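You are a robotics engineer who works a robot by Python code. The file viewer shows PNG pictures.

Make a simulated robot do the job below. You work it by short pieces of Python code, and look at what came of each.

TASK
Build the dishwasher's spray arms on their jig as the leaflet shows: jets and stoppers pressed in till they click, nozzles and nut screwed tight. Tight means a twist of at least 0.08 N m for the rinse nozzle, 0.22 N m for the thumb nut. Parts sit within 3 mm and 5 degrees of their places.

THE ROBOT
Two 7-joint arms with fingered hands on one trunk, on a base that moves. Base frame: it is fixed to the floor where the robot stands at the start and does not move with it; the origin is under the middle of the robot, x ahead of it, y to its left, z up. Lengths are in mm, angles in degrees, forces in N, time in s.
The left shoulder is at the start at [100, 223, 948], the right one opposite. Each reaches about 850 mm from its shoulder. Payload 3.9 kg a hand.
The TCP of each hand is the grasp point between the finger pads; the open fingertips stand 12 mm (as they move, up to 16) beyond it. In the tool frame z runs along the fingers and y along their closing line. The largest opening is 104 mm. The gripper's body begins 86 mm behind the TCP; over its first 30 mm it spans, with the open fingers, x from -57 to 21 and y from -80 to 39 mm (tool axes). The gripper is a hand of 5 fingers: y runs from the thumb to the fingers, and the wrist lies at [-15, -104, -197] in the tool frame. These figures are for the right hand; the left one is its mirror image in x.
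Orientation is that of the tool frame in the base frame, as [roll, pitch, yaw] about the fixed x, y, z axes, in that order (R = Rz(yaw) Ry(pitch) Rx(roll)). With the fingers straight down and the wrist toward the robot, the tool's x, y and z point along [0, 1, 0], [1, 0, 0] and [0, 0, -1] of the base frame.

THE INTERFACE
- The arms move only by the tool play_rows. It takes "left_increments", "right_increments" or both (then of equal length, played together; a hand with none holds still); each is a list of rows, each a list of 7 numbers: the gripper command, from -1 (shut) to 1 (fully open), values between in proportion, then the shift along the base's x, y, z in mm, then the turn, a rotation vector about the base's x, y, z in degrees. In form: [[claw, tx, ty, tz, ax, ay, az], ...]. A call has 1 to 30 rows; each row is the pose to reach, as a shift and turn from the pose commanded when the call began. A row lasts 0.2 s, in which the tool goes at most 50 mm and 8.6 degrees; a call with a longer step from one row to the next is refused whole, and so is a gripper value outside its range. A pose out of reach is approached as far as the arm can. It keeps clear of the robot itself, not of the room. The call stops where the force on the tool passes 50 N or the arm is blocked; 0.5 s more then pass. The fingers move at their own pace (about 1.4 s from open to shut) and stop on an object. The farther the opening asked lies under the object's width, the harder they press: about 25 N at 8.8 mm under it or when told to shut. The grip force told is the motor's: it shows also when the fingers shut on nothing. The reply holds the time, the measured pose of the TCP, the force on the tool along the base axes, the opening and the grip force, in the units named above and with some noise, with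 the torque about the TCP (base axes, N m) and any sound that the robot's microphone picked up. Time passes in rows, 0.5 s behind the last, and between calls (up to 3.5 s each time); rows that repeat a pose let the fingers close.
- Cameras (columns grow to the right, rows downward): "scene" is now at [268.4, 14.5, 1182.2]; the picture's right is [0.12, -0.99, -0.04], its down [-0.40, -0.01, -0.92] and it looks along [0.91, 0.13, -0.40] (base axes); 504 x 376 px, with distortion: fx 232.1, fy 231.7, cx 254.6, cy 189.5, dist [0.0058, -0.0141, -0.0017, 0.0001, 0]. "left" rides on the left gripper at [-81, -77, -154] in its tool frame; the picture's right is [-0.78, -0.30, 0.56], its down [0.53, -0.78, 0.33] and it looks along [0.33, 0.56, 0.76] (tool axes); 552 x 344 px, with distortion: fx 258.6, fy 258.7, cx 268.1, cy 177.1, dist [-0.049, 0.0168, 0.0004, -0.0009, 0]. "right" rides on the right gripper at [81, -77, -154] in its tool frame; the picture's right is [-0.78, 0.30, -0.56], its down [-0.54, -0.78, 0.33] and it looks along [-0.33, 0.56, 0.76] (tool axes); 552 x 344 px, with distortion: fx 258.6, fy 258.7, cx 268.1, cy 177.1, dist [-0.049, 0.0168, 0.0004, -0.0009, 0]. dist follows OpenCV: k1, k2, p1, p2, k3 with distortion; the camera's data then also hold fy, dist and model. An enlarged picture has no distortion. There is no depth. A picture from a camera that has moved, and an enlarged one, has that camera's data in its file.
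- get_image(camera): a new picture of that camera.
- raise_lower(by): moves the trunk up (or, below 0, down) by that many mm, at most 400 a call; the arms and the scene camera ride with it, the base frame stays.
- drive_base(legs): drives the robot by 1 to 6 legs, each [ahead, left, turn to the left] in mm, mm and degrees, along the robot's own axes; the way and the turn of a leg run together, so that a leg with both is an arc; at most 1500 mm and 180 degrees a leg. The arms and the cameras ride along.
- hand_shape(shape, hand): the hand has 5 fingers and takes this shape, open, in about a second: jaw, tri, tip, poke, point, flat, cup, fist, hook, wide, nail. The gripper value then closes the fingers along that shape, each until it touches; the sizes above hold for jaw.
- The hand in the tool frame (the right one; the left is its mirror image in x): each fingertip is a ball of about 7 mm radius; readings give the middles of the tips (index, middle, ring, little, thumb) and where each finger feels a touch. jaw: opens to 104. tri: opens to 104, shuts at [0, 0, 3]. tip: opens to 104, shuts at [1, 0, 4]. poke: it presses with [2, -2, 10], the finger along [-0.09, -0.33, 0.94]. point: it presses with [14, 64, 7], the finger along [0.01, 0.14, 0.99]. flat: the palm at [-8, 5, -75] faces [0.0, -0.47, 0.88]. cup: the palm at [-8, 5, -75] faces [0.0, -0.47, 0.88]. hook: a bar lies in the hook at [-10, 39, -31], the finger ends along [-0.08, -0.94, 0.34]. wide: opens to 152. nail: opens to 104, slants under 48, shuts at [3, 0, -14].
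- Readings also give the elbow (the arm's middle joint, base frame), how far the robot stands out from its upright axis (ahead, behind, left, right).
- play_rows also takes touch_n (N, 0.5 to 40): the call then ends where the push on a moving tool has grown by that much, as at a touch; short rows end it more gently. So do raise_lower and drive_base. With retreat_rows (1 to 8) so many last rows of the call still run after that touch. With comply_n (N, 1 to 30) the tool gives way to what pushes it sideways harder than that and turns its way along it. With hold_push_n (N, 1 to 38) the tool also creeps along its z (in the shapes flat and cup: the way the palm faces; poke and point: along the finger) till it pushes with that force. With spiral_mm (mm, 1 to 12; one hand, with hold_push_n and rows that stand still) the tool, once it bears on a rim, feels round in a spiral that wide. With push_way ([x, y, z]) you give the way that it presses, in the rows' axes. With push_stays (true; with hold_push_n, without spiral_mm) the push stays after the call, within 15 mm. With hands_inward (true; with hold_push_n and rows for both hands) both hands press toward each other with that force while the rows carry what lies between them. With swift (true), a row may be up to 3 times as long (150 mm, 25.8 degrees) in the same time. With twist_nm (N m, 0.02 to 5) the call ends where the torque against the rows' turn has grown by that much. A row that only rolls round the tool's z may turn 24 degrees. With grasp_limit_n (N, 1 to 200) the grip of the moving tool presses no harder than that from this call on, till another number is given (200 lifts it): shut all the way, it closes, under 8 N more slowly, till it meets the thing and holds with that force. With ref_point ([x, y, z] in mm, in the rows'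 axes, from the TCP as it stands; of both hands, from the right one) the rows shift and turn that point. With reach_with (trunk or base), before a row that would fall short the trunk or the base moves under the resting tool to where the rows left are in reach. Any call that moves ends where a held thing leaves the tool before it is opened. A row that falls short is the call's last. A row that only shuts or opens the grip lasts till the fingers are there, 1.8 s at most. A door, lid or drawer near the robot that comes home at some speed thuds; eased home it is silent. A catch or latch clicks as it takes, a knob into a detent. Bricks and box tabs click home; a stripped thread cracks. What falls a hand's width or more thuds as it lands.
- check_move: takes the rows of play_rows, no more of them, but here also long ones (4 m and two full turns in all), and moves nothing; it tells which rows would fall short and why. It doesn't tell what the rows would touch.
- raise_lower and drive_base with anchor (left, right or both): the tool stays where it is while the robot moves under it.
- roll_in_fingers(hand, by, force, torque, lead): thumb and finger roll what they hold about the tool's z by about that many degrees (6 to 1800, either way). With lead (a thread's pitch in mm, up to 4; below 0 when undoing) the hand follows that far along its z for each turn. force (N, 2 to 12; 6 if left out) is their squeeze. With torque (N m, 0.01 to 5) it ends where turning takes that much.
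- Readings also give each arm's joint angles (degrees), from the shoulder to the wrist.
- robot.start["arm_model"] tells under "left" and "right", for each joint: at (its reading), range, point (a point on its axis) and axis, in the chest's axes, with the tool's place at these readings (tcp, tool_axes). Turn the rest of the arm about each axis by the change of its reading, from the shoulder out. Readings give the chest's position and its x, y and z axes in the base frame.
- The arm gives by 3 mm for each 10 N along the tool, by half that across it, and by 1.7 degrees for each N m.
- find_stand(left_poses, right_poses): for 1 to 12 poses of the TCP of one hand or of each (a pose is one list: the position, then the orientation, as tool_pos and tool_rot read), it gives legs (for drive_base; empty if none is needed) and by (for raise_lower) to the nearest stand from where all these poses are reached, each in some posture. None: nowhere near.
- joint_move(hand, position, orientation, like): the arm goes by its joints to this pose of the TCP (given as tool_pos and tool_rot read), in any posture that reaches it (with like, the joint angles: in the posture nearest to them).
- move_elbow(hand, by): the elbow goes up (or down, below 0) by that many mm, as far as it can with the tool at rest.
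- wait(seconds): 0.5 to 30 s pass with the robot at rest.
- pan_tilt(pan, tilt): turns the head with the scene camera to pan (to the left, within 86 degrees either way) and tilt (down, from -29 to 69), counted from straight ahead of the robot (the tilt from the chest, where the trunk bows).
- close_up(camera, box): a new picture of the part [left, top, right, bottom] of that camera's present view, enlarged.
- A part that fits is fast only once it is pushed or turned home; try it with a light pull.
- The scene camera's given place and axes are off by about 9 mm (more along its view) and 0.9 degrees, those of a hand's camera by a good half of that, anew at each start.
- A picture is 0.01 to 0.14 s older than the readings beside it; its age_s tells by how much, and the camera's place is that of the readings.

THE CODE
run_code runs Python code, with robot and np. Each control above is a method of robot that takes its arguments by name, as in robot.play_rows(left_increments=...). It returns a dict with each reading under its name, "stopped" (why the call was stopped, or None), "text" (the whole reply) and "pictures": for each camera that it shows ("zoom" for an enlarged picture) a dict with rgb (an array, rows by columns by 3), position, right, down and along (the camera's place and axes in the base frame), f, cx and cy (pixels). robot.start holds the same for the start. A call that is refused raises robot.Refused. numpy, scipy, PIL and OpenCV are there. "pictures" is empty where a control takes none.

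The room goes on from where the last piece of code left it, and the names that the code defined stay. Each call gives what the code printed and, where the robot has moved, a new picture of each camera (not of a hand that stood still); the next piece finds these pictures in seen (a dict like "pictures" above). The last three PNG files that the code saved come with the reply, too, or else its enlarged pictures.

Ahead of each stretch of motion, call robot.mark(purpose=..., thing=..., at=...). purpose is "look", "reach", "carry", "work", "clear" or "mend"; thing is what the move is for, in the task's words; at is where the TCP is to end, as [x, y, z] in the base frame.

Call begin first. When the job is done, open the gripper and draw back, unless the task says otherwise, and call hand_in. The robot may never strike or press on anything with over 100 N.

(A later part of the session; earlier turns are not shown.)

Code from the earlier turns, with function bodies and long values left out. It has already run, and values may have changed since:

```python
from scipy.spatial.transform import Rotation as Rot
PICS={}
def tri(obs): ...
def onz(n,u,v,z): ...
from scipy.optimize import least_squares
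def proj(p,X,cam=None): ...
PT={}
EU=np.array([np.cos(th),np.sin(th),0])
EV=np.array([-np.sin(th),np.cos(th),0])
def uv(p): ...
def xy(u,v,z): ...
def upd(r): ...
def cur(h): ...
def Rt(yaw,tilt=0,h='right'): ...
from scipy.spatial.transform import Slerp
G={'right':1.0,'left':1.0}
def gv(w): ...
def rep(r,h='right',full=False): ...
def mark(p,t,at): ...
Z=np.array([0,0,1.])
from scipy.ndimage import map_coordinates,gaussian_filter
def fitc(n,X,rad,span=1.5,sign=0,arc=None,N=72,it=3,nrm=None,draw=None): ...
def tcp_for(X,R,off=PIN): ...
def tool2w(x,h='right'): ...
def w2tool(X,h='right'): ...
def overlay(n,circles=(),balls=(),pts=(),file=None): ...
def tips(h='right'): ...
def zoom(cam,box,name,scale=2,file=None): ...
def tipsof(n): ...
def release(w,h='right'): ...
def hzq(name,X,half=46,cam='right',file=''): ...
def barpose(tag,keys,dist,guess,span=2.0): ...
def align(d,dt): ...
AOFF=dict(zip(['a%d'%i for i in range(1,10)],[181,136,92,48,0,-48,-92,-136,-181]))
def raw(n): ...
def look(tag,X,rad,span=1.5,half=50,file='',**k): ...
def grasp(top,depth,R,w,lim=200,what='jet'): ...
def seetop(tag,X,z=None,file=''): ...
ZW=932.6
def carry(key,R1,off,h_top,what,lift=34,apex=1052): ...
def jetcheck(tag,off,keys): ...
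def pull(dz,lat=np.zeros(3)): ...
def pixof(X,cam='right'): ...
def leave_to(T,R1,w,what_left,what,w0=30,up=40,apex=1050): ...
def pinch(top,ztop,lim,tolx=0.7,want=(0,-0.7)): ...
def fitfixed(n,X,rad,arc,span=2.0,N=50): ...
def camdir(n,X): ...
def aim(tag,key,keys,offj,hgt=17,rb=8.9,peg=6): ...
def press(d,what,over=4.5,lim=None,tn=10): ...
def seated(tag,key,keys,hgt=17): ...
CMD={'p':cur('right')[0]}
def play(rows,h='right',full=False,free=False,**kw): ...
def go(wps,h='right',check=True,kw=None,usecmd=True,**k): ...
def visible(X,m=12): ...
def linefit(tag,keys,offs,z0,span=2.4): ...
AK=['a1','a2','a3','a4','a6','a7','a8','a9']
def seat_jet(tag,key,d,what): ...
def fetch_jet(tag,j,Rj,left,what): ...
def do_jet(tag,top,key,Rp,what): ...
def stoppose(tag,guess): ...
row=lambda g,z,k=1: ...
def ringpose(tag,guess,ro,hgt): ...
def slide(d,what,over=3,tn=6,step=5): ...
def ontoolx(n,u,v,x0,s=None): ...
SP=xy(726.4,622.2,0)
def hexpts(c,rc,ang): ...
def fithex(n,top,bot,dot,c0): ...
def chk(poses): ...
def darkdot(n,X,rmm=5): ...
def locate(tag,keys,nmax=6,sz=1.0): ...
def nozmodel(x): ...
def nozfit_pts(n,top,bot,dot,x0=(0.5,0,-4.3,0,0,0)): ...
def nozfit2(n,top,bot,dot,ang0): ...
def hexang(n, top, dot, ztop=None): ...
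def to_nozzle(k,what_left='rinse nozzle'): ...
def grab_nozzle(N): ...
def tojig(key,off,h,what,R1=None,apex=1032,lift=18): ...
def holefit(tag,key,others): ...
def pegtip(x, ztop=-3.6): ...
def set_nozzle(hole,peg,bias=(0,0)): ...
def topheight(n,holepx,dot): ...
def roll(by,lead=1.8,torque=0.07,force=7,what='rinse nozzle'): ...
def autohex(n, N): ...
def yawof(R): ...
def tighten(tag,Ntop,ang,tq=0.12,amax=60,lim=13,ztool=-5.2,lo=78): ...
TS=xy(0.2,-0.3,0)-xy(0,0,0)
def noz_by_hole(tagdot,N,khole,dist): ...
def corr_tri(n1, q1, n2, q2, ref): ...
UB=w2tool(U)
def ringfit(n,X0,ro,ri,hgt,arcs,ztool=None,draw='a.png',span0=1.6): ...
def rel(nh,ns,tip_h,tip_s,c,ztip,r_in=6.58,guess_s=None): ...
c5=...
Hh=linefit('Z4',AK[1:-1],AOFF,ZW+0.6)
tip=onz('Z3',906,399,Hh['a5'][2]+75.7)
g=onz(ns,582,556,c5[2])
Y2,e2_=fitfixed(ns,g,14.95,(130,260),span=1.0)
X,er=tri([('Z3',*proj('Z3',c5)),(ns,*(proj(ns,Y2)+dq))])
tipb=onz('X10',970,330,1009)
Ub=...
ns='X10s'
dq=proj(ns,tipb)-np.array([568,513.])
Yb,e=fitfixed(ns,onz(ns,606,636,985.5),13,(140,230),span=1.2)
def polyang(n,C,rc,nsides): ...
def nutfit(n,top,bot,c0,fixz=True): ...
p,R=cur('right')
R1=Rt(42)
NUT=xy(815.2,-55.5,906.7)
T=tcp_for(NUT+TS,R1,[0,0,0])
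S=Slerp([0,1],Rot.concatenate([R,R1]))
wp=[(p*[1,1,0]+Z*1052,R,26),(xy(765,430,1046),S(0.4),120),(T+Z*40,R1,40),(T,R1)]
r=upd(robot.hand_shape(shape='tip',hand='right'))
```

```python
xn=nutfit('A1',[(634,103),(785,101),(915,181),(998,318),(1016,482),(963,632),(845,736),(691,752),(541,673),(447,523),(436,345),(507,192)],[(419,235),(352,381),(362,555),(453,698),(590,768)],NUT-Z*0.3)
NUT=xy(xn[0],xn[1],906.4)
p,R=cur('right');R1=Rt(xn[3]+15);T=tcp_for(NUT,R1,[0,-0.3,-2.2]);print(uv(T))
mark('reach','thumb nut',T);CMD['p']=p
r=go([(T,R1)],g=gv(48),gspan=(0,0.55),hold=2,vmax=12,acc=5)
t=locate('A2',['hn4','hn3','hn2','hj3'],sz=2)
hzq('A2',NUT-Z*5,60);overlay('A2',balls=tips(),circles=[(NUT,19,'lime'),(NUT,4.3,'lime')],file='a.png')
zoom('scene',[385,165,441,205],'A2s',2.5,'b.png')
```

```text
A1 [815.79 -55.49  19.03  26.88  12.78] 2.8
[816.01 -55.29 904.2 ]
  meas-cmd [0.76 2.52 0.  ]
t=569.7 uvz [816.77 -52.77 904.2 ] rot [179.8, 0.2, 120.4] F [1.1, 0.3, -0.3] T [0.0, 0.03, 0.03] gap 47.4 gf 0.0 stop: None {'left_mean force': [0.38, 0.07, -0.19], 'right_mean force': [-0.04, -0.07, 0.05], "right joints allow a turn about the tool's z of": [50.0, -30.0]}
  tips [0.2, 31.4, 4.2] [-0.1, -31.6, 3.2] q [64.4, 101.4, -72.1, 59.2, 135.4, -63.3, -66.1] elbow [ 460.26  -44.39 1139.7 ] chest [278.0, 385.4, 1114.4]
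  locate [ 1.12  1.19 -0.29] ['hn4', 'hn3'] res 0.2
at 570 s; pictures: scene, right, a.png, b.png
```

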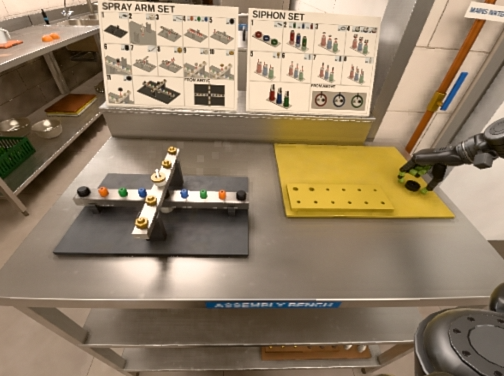

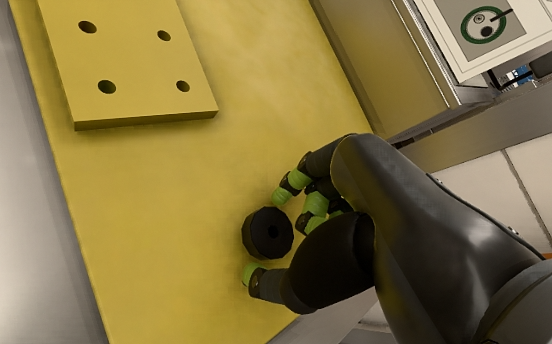

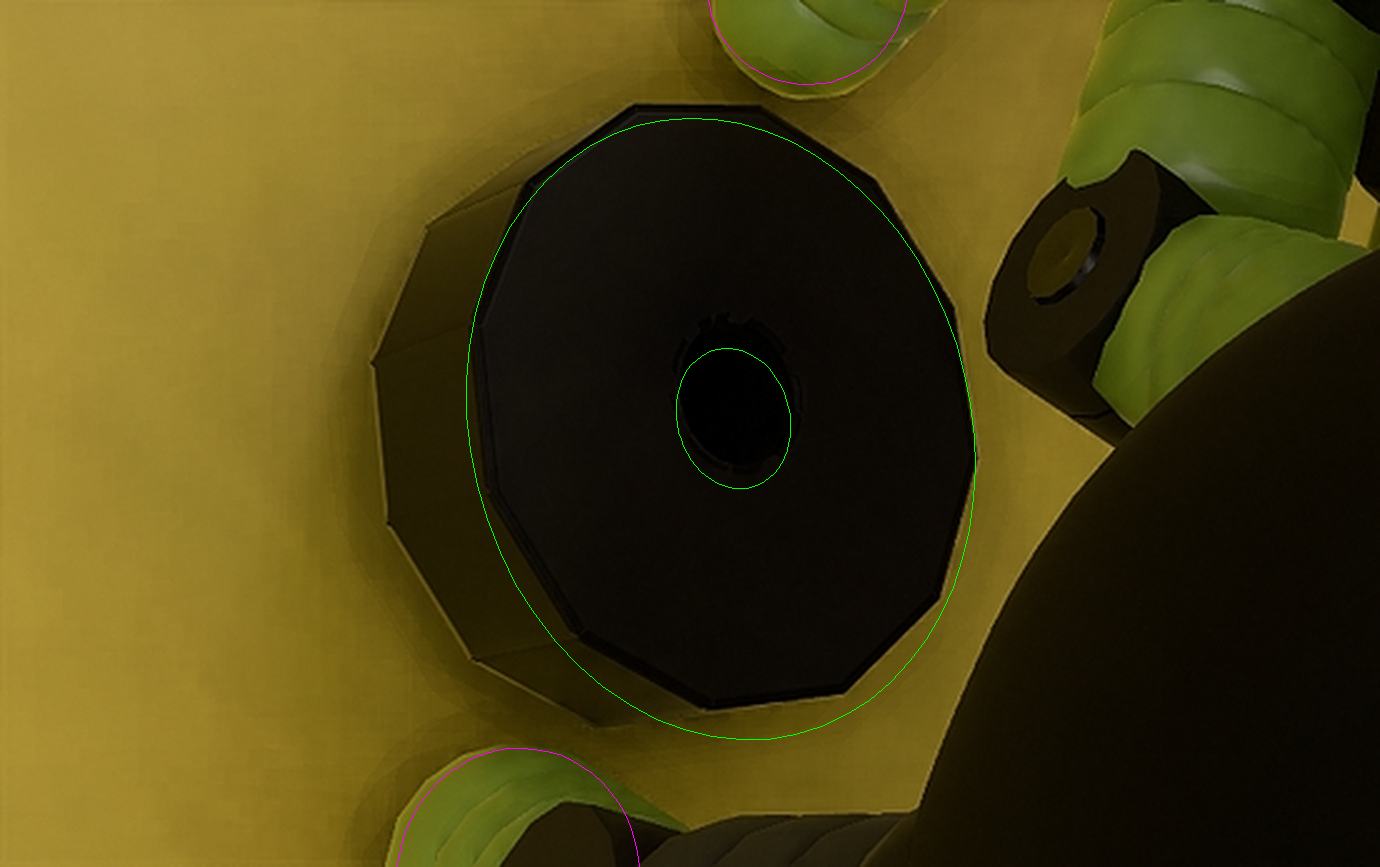

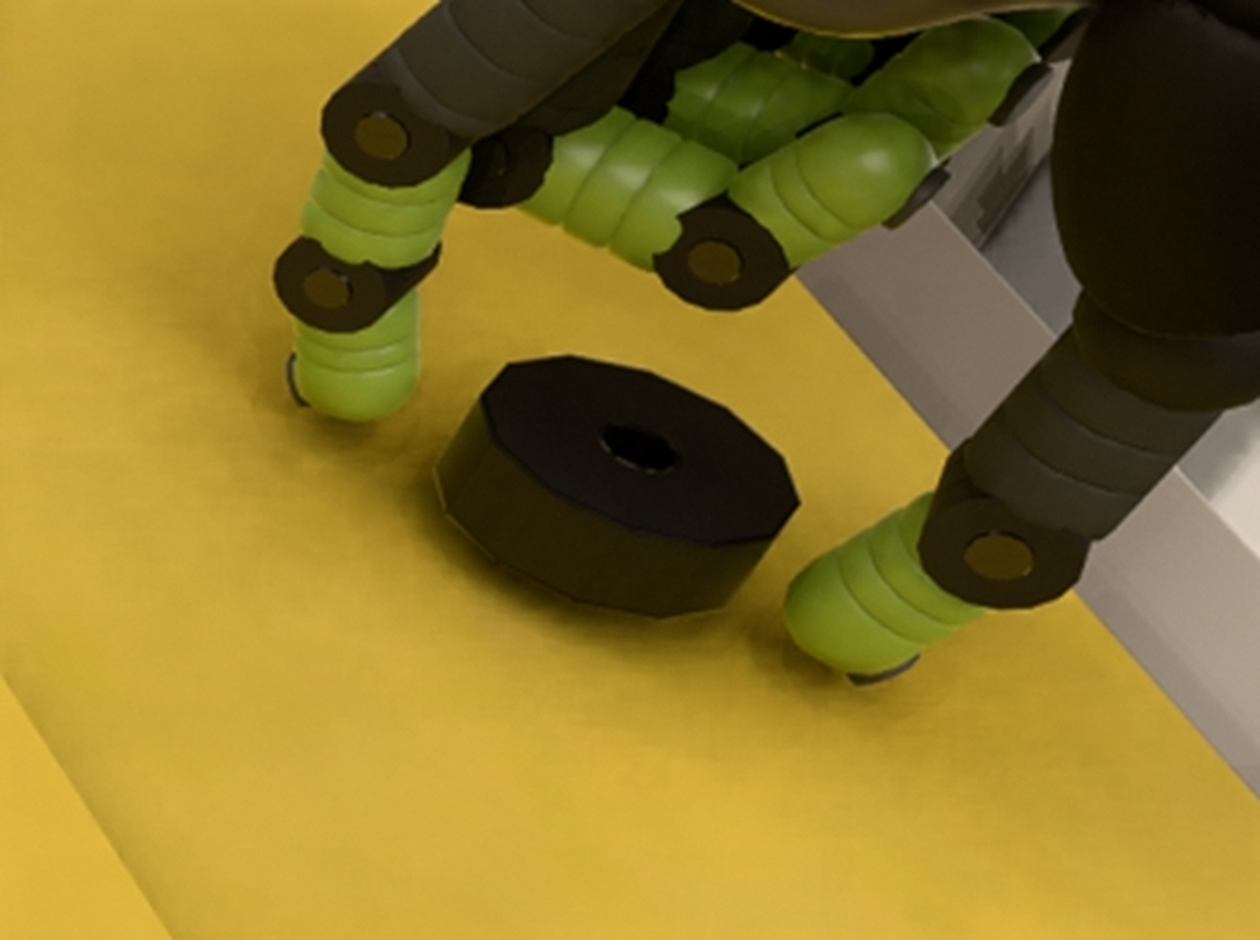

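```python
xn=nutfit('A2',[(634,104),(762,106),(877,180),(956,309),(977,462),(941,599),(845,694),(706,709),(578,634),(488,493),(475,322),(525,184)],[(426,227),(371,363),(387,524),(472,659),(600,727)],NUT)
NUT=xy(xn[0],xn[1],906.4);e=w2tool(NUT);print(e)
p,R=cur('right');dl=R.apply([e[0]*0.8 if abs(e[0])>0.6 else 0,(e[1]+0.5)*0.8 if abs(e[1]+0.5)>1 else 0,0])*[1,1,0];print(uv(dl))
mark('reach','thumb nut',p+dl)
rows=([[G['right'],*map(float,dl),0,0,0]]*2 if np.any(dl) else [])+[[-1,*map(float,dl),0,0,0]]*2
r=play(rows,full=True,grasp_limit_n=8)
hzq('A3',NUT-Z*5,60);overlay('A3',balls=tips(),circles=[(NUT,19,'lime'),(NUT,4.3,'lime')],file='a.png')
```

```text
A2 [816.66 -54.27  19.06  26.77  12.69] 4.2
[-1.05 -1.08 -2.2 ]
[ 0.56 -0.62  0.  ]
  meas-cmd [ 0.37  1.69 -0.1 ]
t=571.8 uvz [817.32 -52.96 904.1 ] rot [179.9, 0.2, 120.4] F [-0.4, 0.0, 0.1] T [0.02, 0.05, -0.02] gap 31.3 gf 7.6 stop: None {'left_mean force': [0.14, 0.04, 0.09], 'right_mean force': [0.07, 0.15, -0.01], 'right_touch': [[0.2, 18.2, 3.9], None, None, None, [-0.1, -17.7, 3.2]], "right joints allow a turn about the tool's z of": [50.0, -30.0]}
  tips [0.0, 22.2, 4.1] [0.1, -23.5, 2.7] q [64.3, 101.3, -72.1, 59.0, 135.4, -63.4, -66.2] elbow [ 460.26  -44.39 1139.7 ] chest [278.0, 385.4, 1114.4]
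at 572 s; pictures: scene, right, a.png
```

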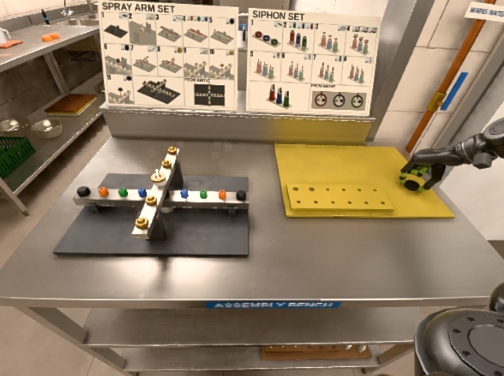

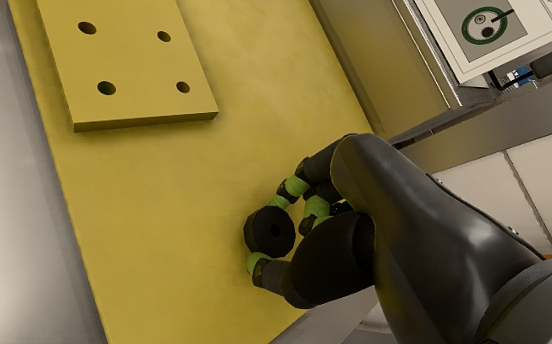

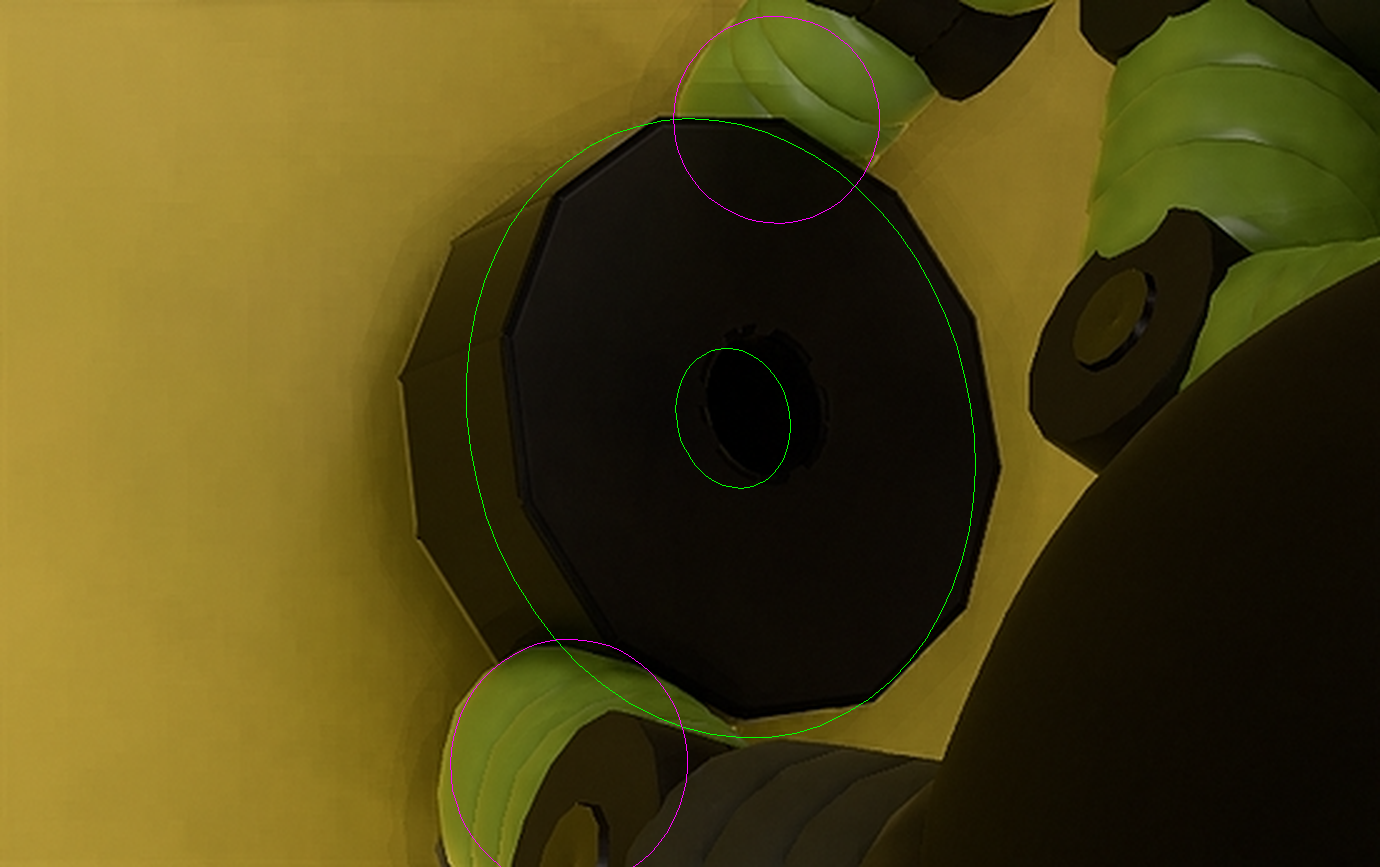

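```python
xn=nutfit('A3',[(658,117),(785,119),(896,190),(976,318),(1001,468),(966,610),(874,702),(521,503),(502,335),(552,195)],[(451,242),(398,379),(417,538)],NUT)
NT=w2tool(xy(xn[0],xn[1],906.4));print(NT)
p,R=cur('right');R1=Rt(86);S1=SP*[1,1,0]+EU*1.1-EV*0.5;T=tcp_for(S1+Z*1034,R1,NT);print(uv(T))
mark('carry','thumb nut',T-Z*22)
S=Slerp([0,1],Rot.concatenate([R,R1]))
r=go([(p+Z*50,R,30),(xy(765,380,1036),S(0.7),120),(T+Z*20,R1,20),(T,R1)],hold=2)
X=tool2w(NT);hzq('A4',X-Z*14,60,file='a.png')
zoom('scene',[135,142,191,182],'A4s',2.5,'b.png')
Hh=linefit('A5',AK[1:-1],AOFF,ZW+0.6);print(uv(Hh['a5']))
```

```text
A3 [819.12 -54.39  19.07  27.43  12.95] 3.5
[-2.27  0.38 -2.29]
[ 725.21  621.48 1031.71]
  meas-cmd [-0.75 -0.67  1.09]
t=577.0 uvz [ 724.46  620.81 1032.8 ] rot [179.8, -0.1, 164.4] F [-0.1, -0.7, -0.3] T [0.02, 0.01, 0.01] gap 31.2 gf 7.5 stop: None {'left_mean force': [0.01, -0.09, 0.06], 'right_mean force': [-0.08, -0.01, -0.46], 'right_touch': [[0.5, 18.1, 4.0], None, None, None, [-0.6, -18.2, 2.8]], "right joints allow a turn about the tool's z of": [170.0, -80.0]}
  tips [-0.6, 21.7, 3.3] [0.1, -23.5, 2.7] q [86.8, 31.0, -54.0, 86.6, 83.7, -83.7, -6.1] elbow [ 664.94  263.72 1081.8 ] chest [279.2, 387.6, 1113.9]
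  line shift [ 0.11 -1.22  0.39] turn -0.01 n 4 res 0.2
[726.41 620.98 933.59]
at 577 s; pictures: scene, right, a.png, b.png
```

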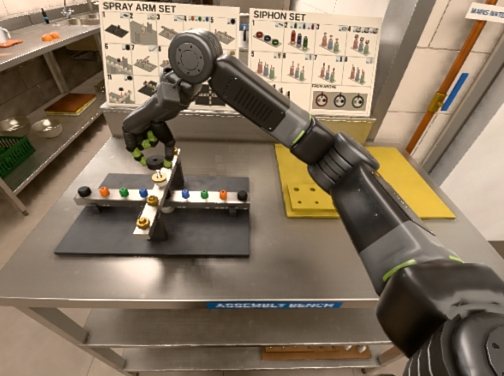

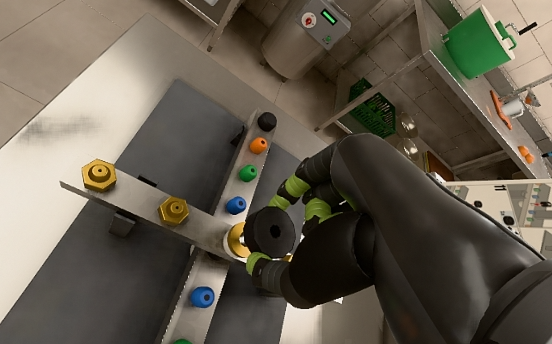

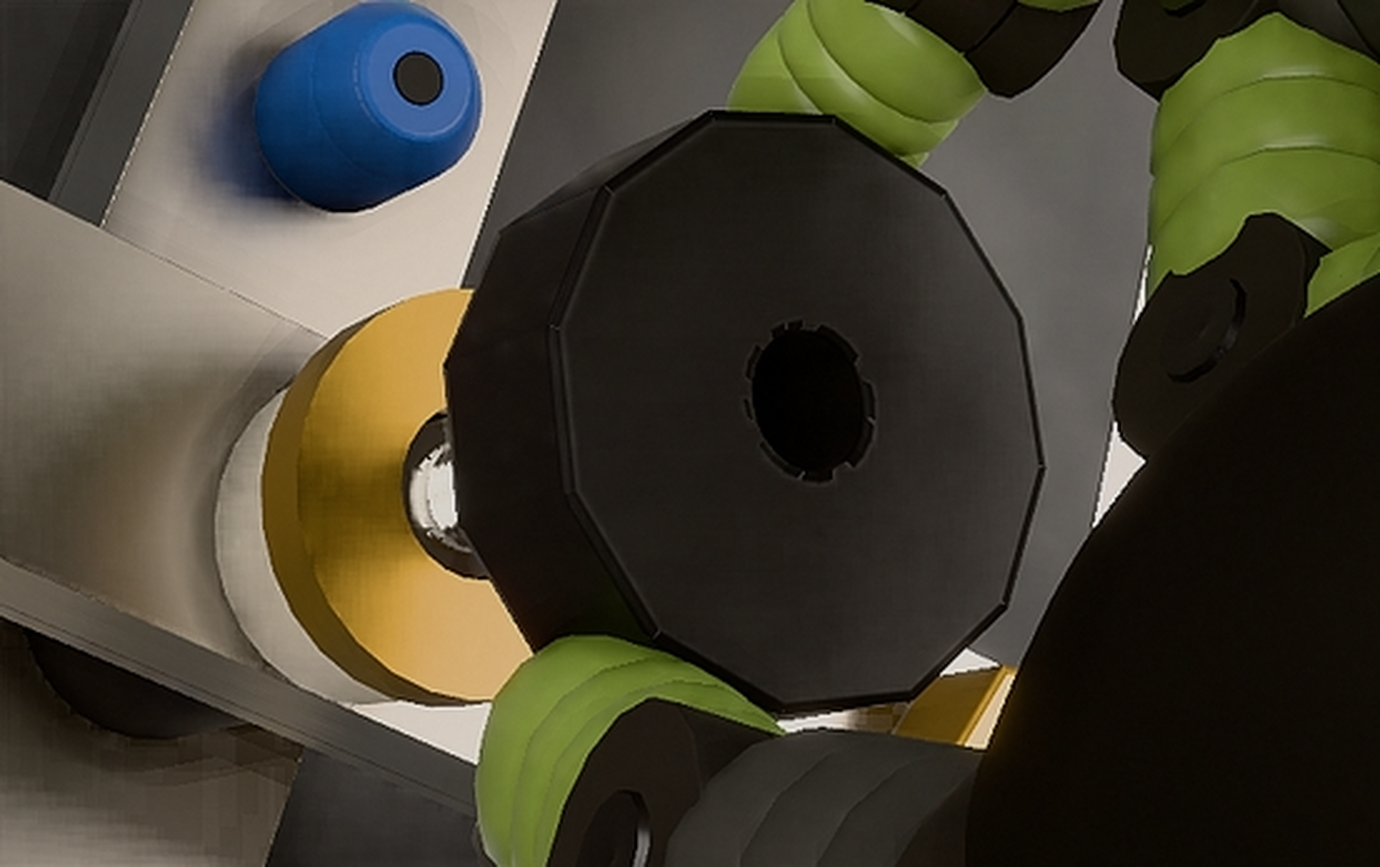

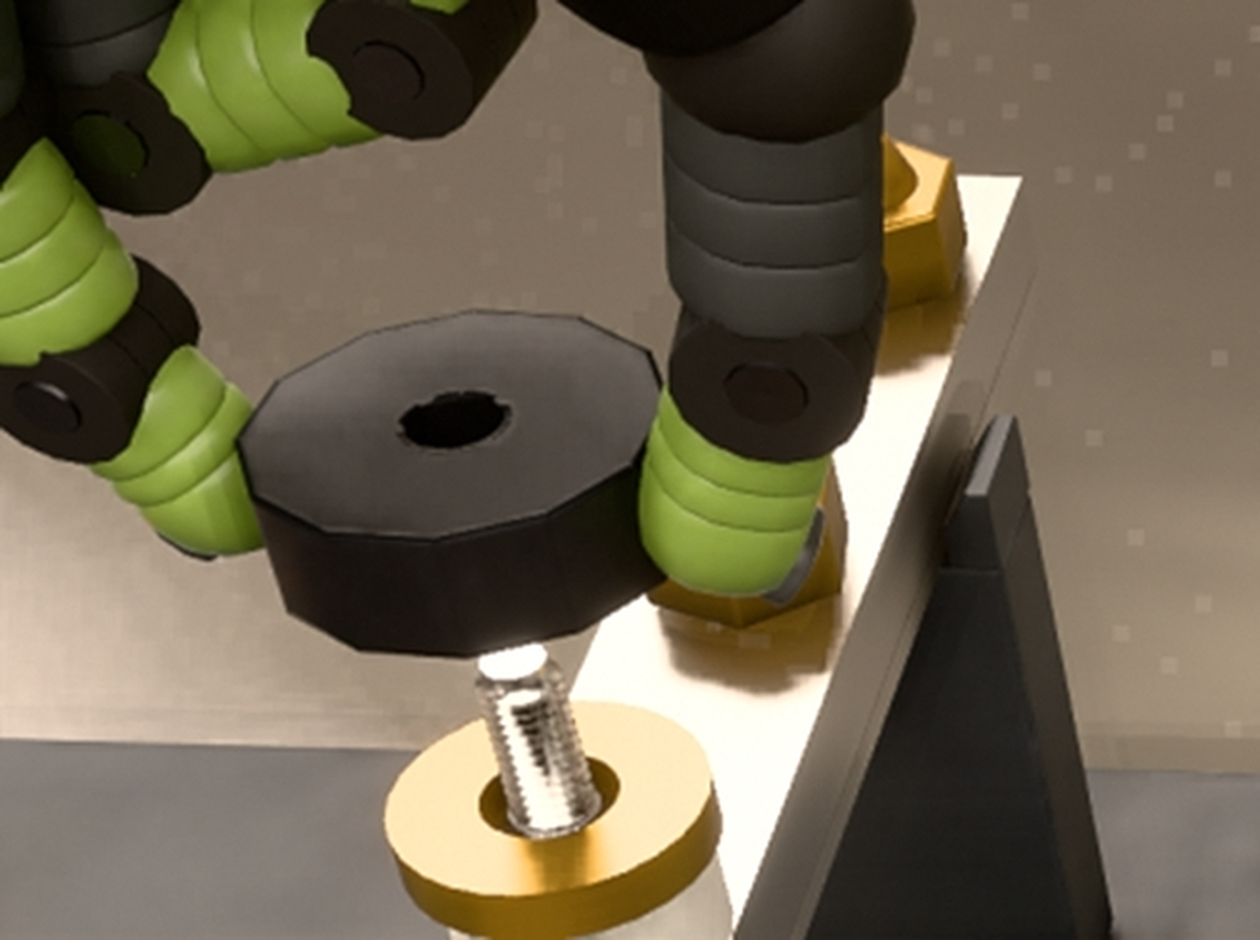

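```python
def nutpose(views,c0):
    def model(x):
        Rr=Rot.from_rotvec(EU*x[4]+EV*x[5],degrees=True);a=np.radians(x[3]+30*np.arange(12));D=Rr.apply(np.cos(a)[:,None]*EU+np.sin(a)[:,None]*EV);c=xy(*x[:3]);e=Rr.apply(Z)
        return c,e,c+19.05*D,c+19.05*D-e*12.8
    def f(x):
        c,e,T,Bq=model(x);r=[]
        for n,top,bot,dq,w in views:
            Tq,Bp=proj(n,T)-dq,proj(n,Bq)-dq
            for q in top:r.append(w*(Tq[np.argmin(np.linalg.norm(Tq-q,axis=1))]-q))
            for q in bot:r.append(w*(Bp[np.argmin(np.linalg.norm(Bp-q,axis=1))]-q))
        return np.concatenate(r)
    b=min((least_squares(f,[*uv(c0),a,0,0],loss='soft_l1',f_scale=2) for a in (0,10,20)),key=lambda s:s.cost);c,e,_,_=model(b.x)
    print('  top',uv(c),'bottom',uv(c-e*17.4),'tilt',np.degrees([e@EU,e@EV]).round(1),'ang',round(b.x[3]%30,1),'res',np.abs(b.fun).max().round(1),'tool',w2tool(c));return c,e,b.x[3]%30
tip=Hh['a5']+Z*75.7+(EV*0.1-EU*0.25);print('tip',uv(tip))
vh=('A4',[(710,111),(834,114),(947,191),(1023,317),(1046,466),(1007,607),(916,700),(779,714),(652,640),(565,493),(549,327),(603,186)],[(499,233),(444,369),(459,527)],np.zeros(2),1)
dq=proj('A4s',tip)-np.array([512,661.])
vs=('A4s',[(237,443),(274,383),(371,330),(482,309),(581,317),(650,349),(543,515),(428,539),(322,534),(254,497)],[(289,612),(357,651),(462,658),(577,634)],dq,1)
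nutpose([vh],tool2w(NT));c,e,ang=nutpose([vh,vs],tool2w(NT))
a=camdir('A4',tip);Wc,er=fitfixed('A4',tip-Z*17,14.95,(a-80,a+80),span=1.5);print('washer',uv(Wc),er)
Ws,er=fitfixed('A4s',onz('A4s',549,797,Wc[2]),14.95,(0,360),span=1.0);print('washer tri',uv(tri([('A4',*proj('A4',Wc)),('A4s',*(proj('A4s',Ws)+dq))])[0]))
```

```text
tip [ 726.16  621.08 1009.29]
  top [ 726.68  620.55 1035.32] bottom [ 726.51  620.42 1017.92] tilt [0.5 0.4] ang 10.3 res 3.4 tool [-2.22 -0.1  -2.52]
  top [ 725.81  619.91 1036.96] bottom [ 725.45  619.57 1019.57] tilt [1.2 1.1] ang 10.0 res 6.6 tool [-1.4  -0.79 -4.17]
washer [726.59 621.47 992.29] 0.04510086492462673
washer tri [726.42 621.34 992.66]
at 577 s; pictures: none, as the robot has not moved
```

```python
p,R=cur('right');dl=EU*0.55+EV*1.25;mark('carry','thumb nut',p+dl-Z*22)
zs=[1,3,5.5,8,10,12,14,16,18,20,22,24,26,28]
r=play([[-1,*map(float,dl*(0.7 if i==0 else 1)-Z*z),0,0,0] for i,z in enumerate(zs)],full=True,touch_n=2.5)
print('went',p[2]-cur('right')[0][2])
X=tool2w(NT);hzq('A6',X-Z*8,60,file='a.png')
zoom('scene',[135,150,191,190],'A6s',2.5,'b.png')
Hh=linefit('A7',AK[1:-1],AOFF,ZW+0.6);print(uv(Hh['a5']))
```

```text
meas-cmd [0. 0. 0.]
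t=580.2 uvz [ 725.65  624.43 1009.3 ] rot [179.8, -0.1, 164.4] F [-0.5, -0.2, 0.9] T [-0.02, -0.01, 0.02] gap 31.2 gf 8.2 stop: stopped in row 13 (right hand): the force on the tool changed by as much as was asked; the commanded pose now lies on the row's line, as far along as the tool got {'right_touch': [[-0.2, 18.1, 4.1], None, None, None, [-0.2, -19.3, 2.9]], "right joints allow a turn about the tool's z of": [180.0, -80.0], 'stopped in row 13 (right hand)': "the force on the tool changed by as much as was asked; the commanded pose now lies on the row's line, as far along as the tool got"}
  tips [-0.6, 21.7, 3.3] [0.1, -23.5, 2.7] q [84.4, 31.3, -54.5, 87.3, 82.4, -81.7, -6.7] elbow [ 662.36  258.39 1067.  ] chest [278.8, 387.6, 1113.9]
went 23.5
  line shift [ 0.53  0.55 -0.9 ] turn -0.04 n 4 res 0.4
[726.83 622.75 932.3 ]
at 580 s; pictures: scene, right, a.png, b.png
```

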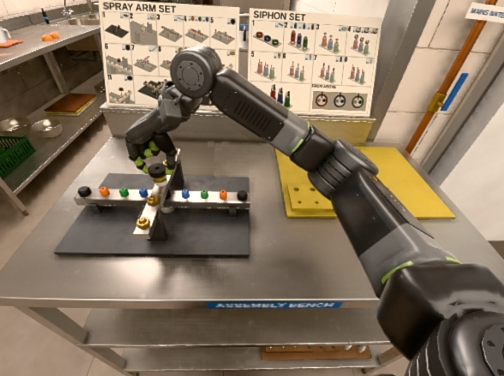

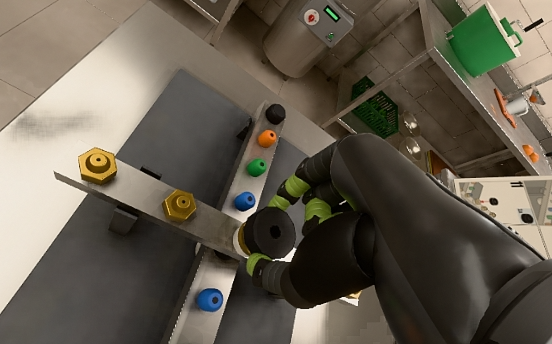

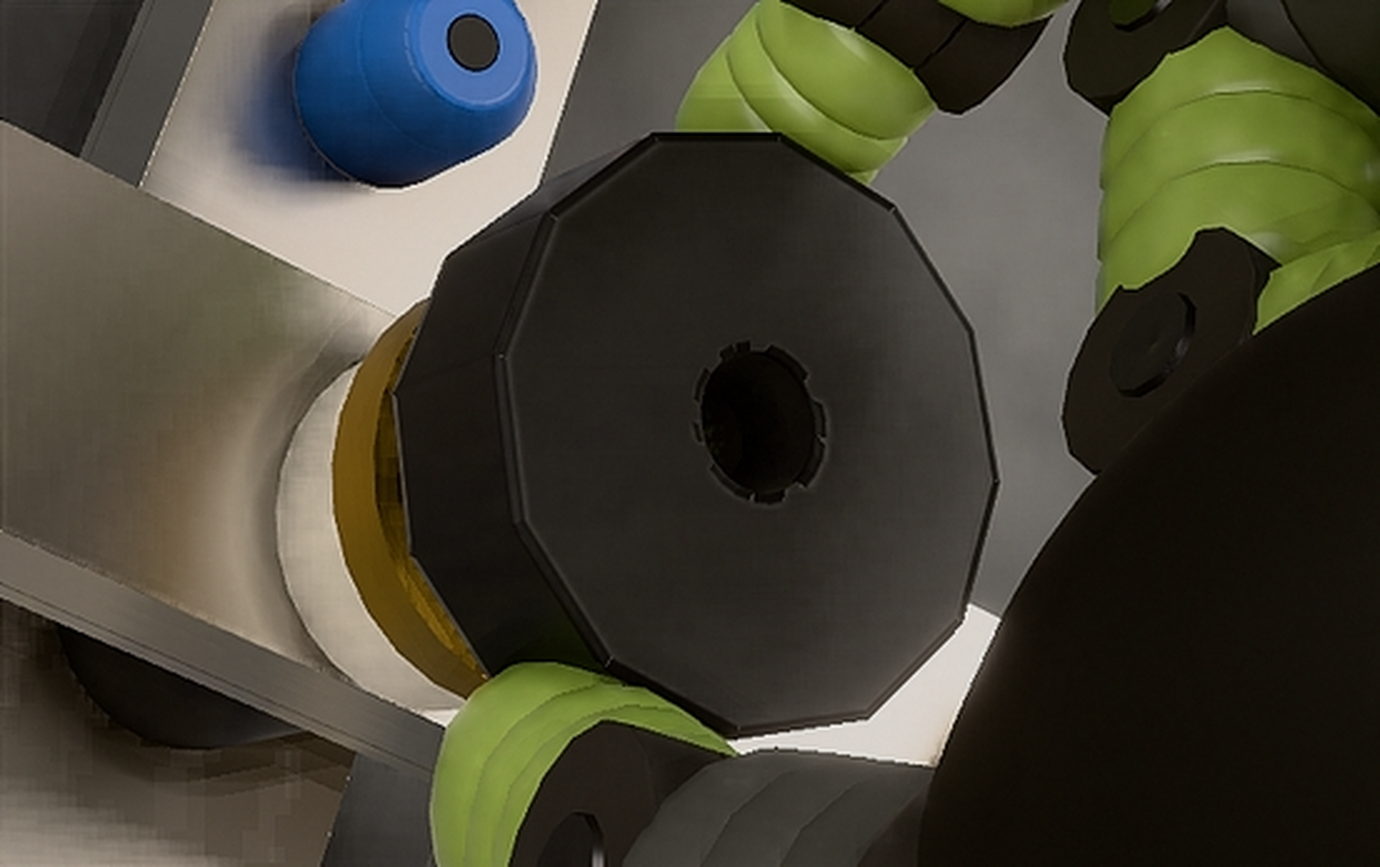

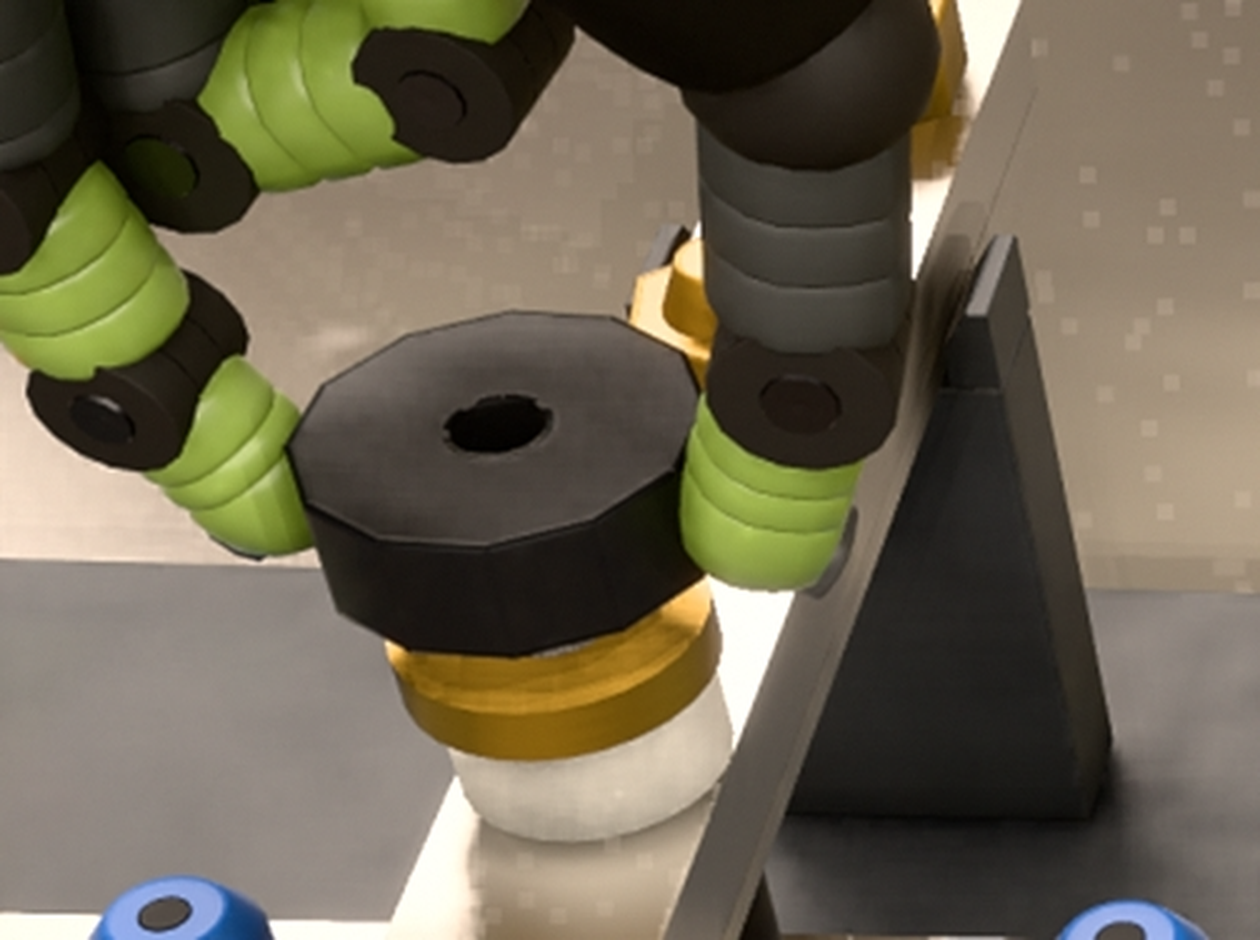

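```python
r=roll(720,lead=1.8,torque=0.12,force=7,what='thumb nut')
X=tool2w(NT);hzq('A8',X-Z*8,60,file='a.png')
zoom('scene',[135,150,191,190],'A8s',2.5,'b.png')
```

```text
t=616.2 uvz [ 726.54  624.1  1007.1 ] rot [179.8, -0.1, 164.4] F [0.4, 0.0, 0.6] T [-0.01, -0.02, -0.02] gap 38.4 gf 0.1 stop: None {'fingers rolled': 717.0, 'strokes': 18}
  tips [6.5, 23.6, 3.6] [-8.0, -26.5, 3.1] q [84.0, 31.4, -54.6, 87.6, 82.1, -81.5, -6.6] elbow [ 662.02  257.6  1065.6 ] chest [279.2, 387.7, 1113.9]
at 616 s; pictures: scene, right, a.png, b.png
```

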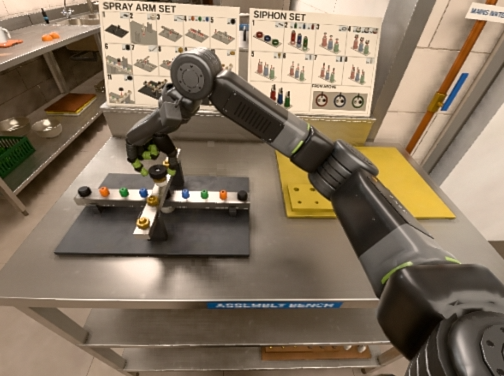

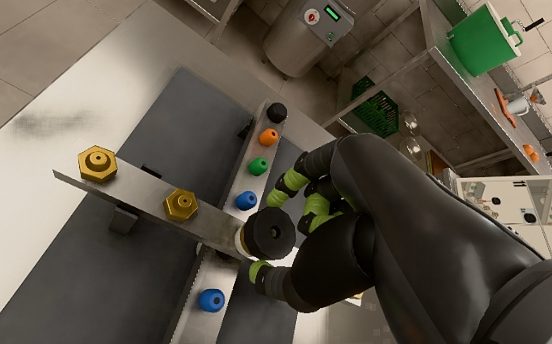

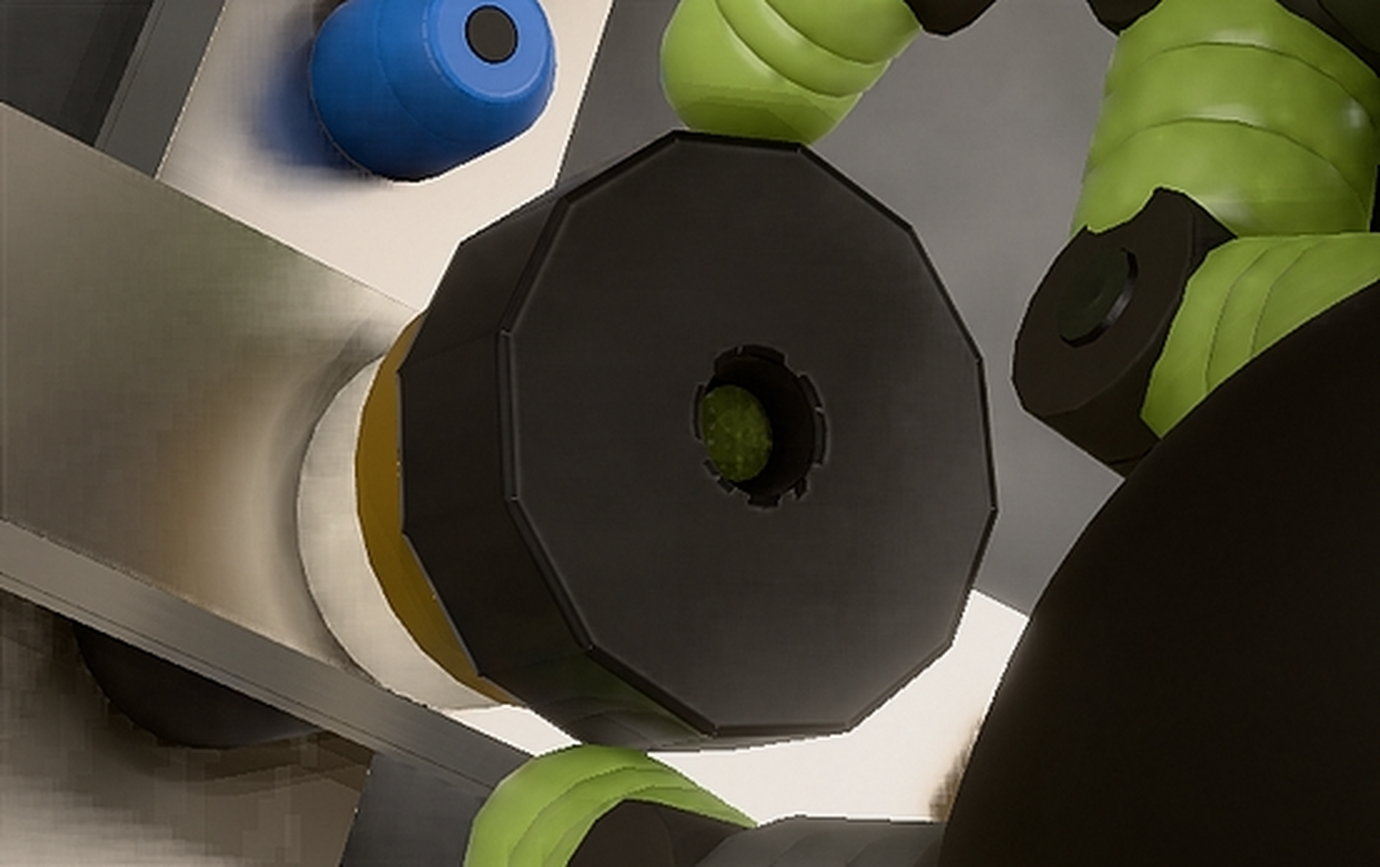

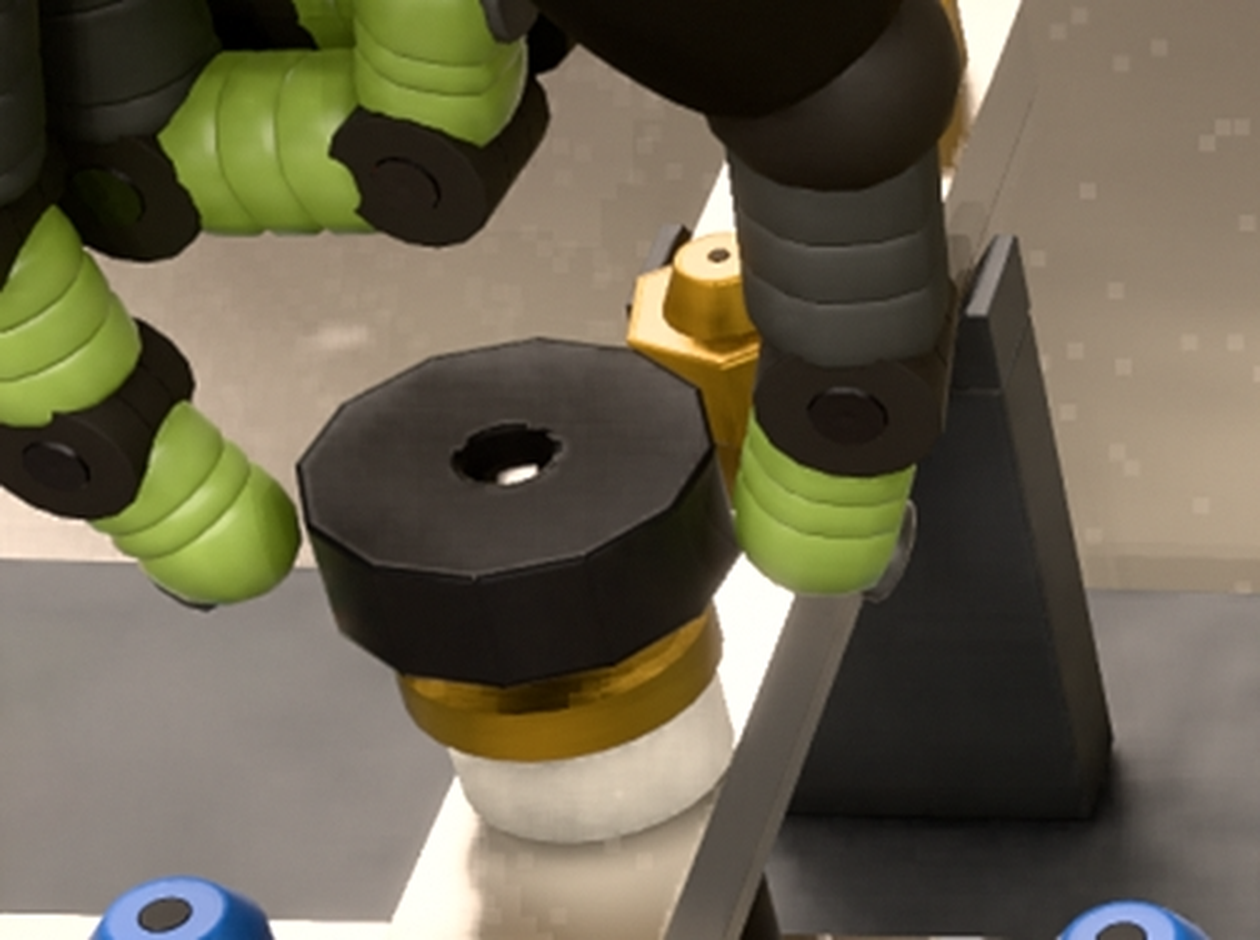

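```python
r=roll(500,lead=1.8,torque=0.12,force=8,what='thumb nut')
print(r['text'][-160:])
X=tool2w(NT);hzq('A9',X-Z*8,60,file='a.png')
zoom('scene',[135,150,191,190],'A9s',2.5,'b.png')
```

```text
t=639.1 uvz [ 726.89  623.36 1005.6 ] rot [179.8, -0.1, 164.4] F [0.3, 0.0, -0.2] T [0.01, 0.02, 0.03] gap 42.6 gf 0.1 stop: the twist at the wrist rose to the torque asked for {'left_mean force': [-0.12, 0.01, 0.05], 'right_mean force': [-0.51, -1.39, 0.09], 'fingers rolled': 400.0, 'strokes': 10}
  tips [-1.0, 28.0, 4.1] [-0.1, -29.0, 2.9] q [83.7, 31.5, -54.6, 87.8, 82.0, -81.2, -6.7] elbow [ 661.48  258.21 1063.6 ] chest [279.2, 387.7, 1113.9]
-0.0006], [0.0916, 0.0285, 0.9954]]
head pan, tilt: [-29.9, 38.0]
fingers rolled: 400.0
strokes: 10
stopped: the twist at the wrist rose to the torque asked for
at 639 s; pictures: scene, right, a.png, b.png
```

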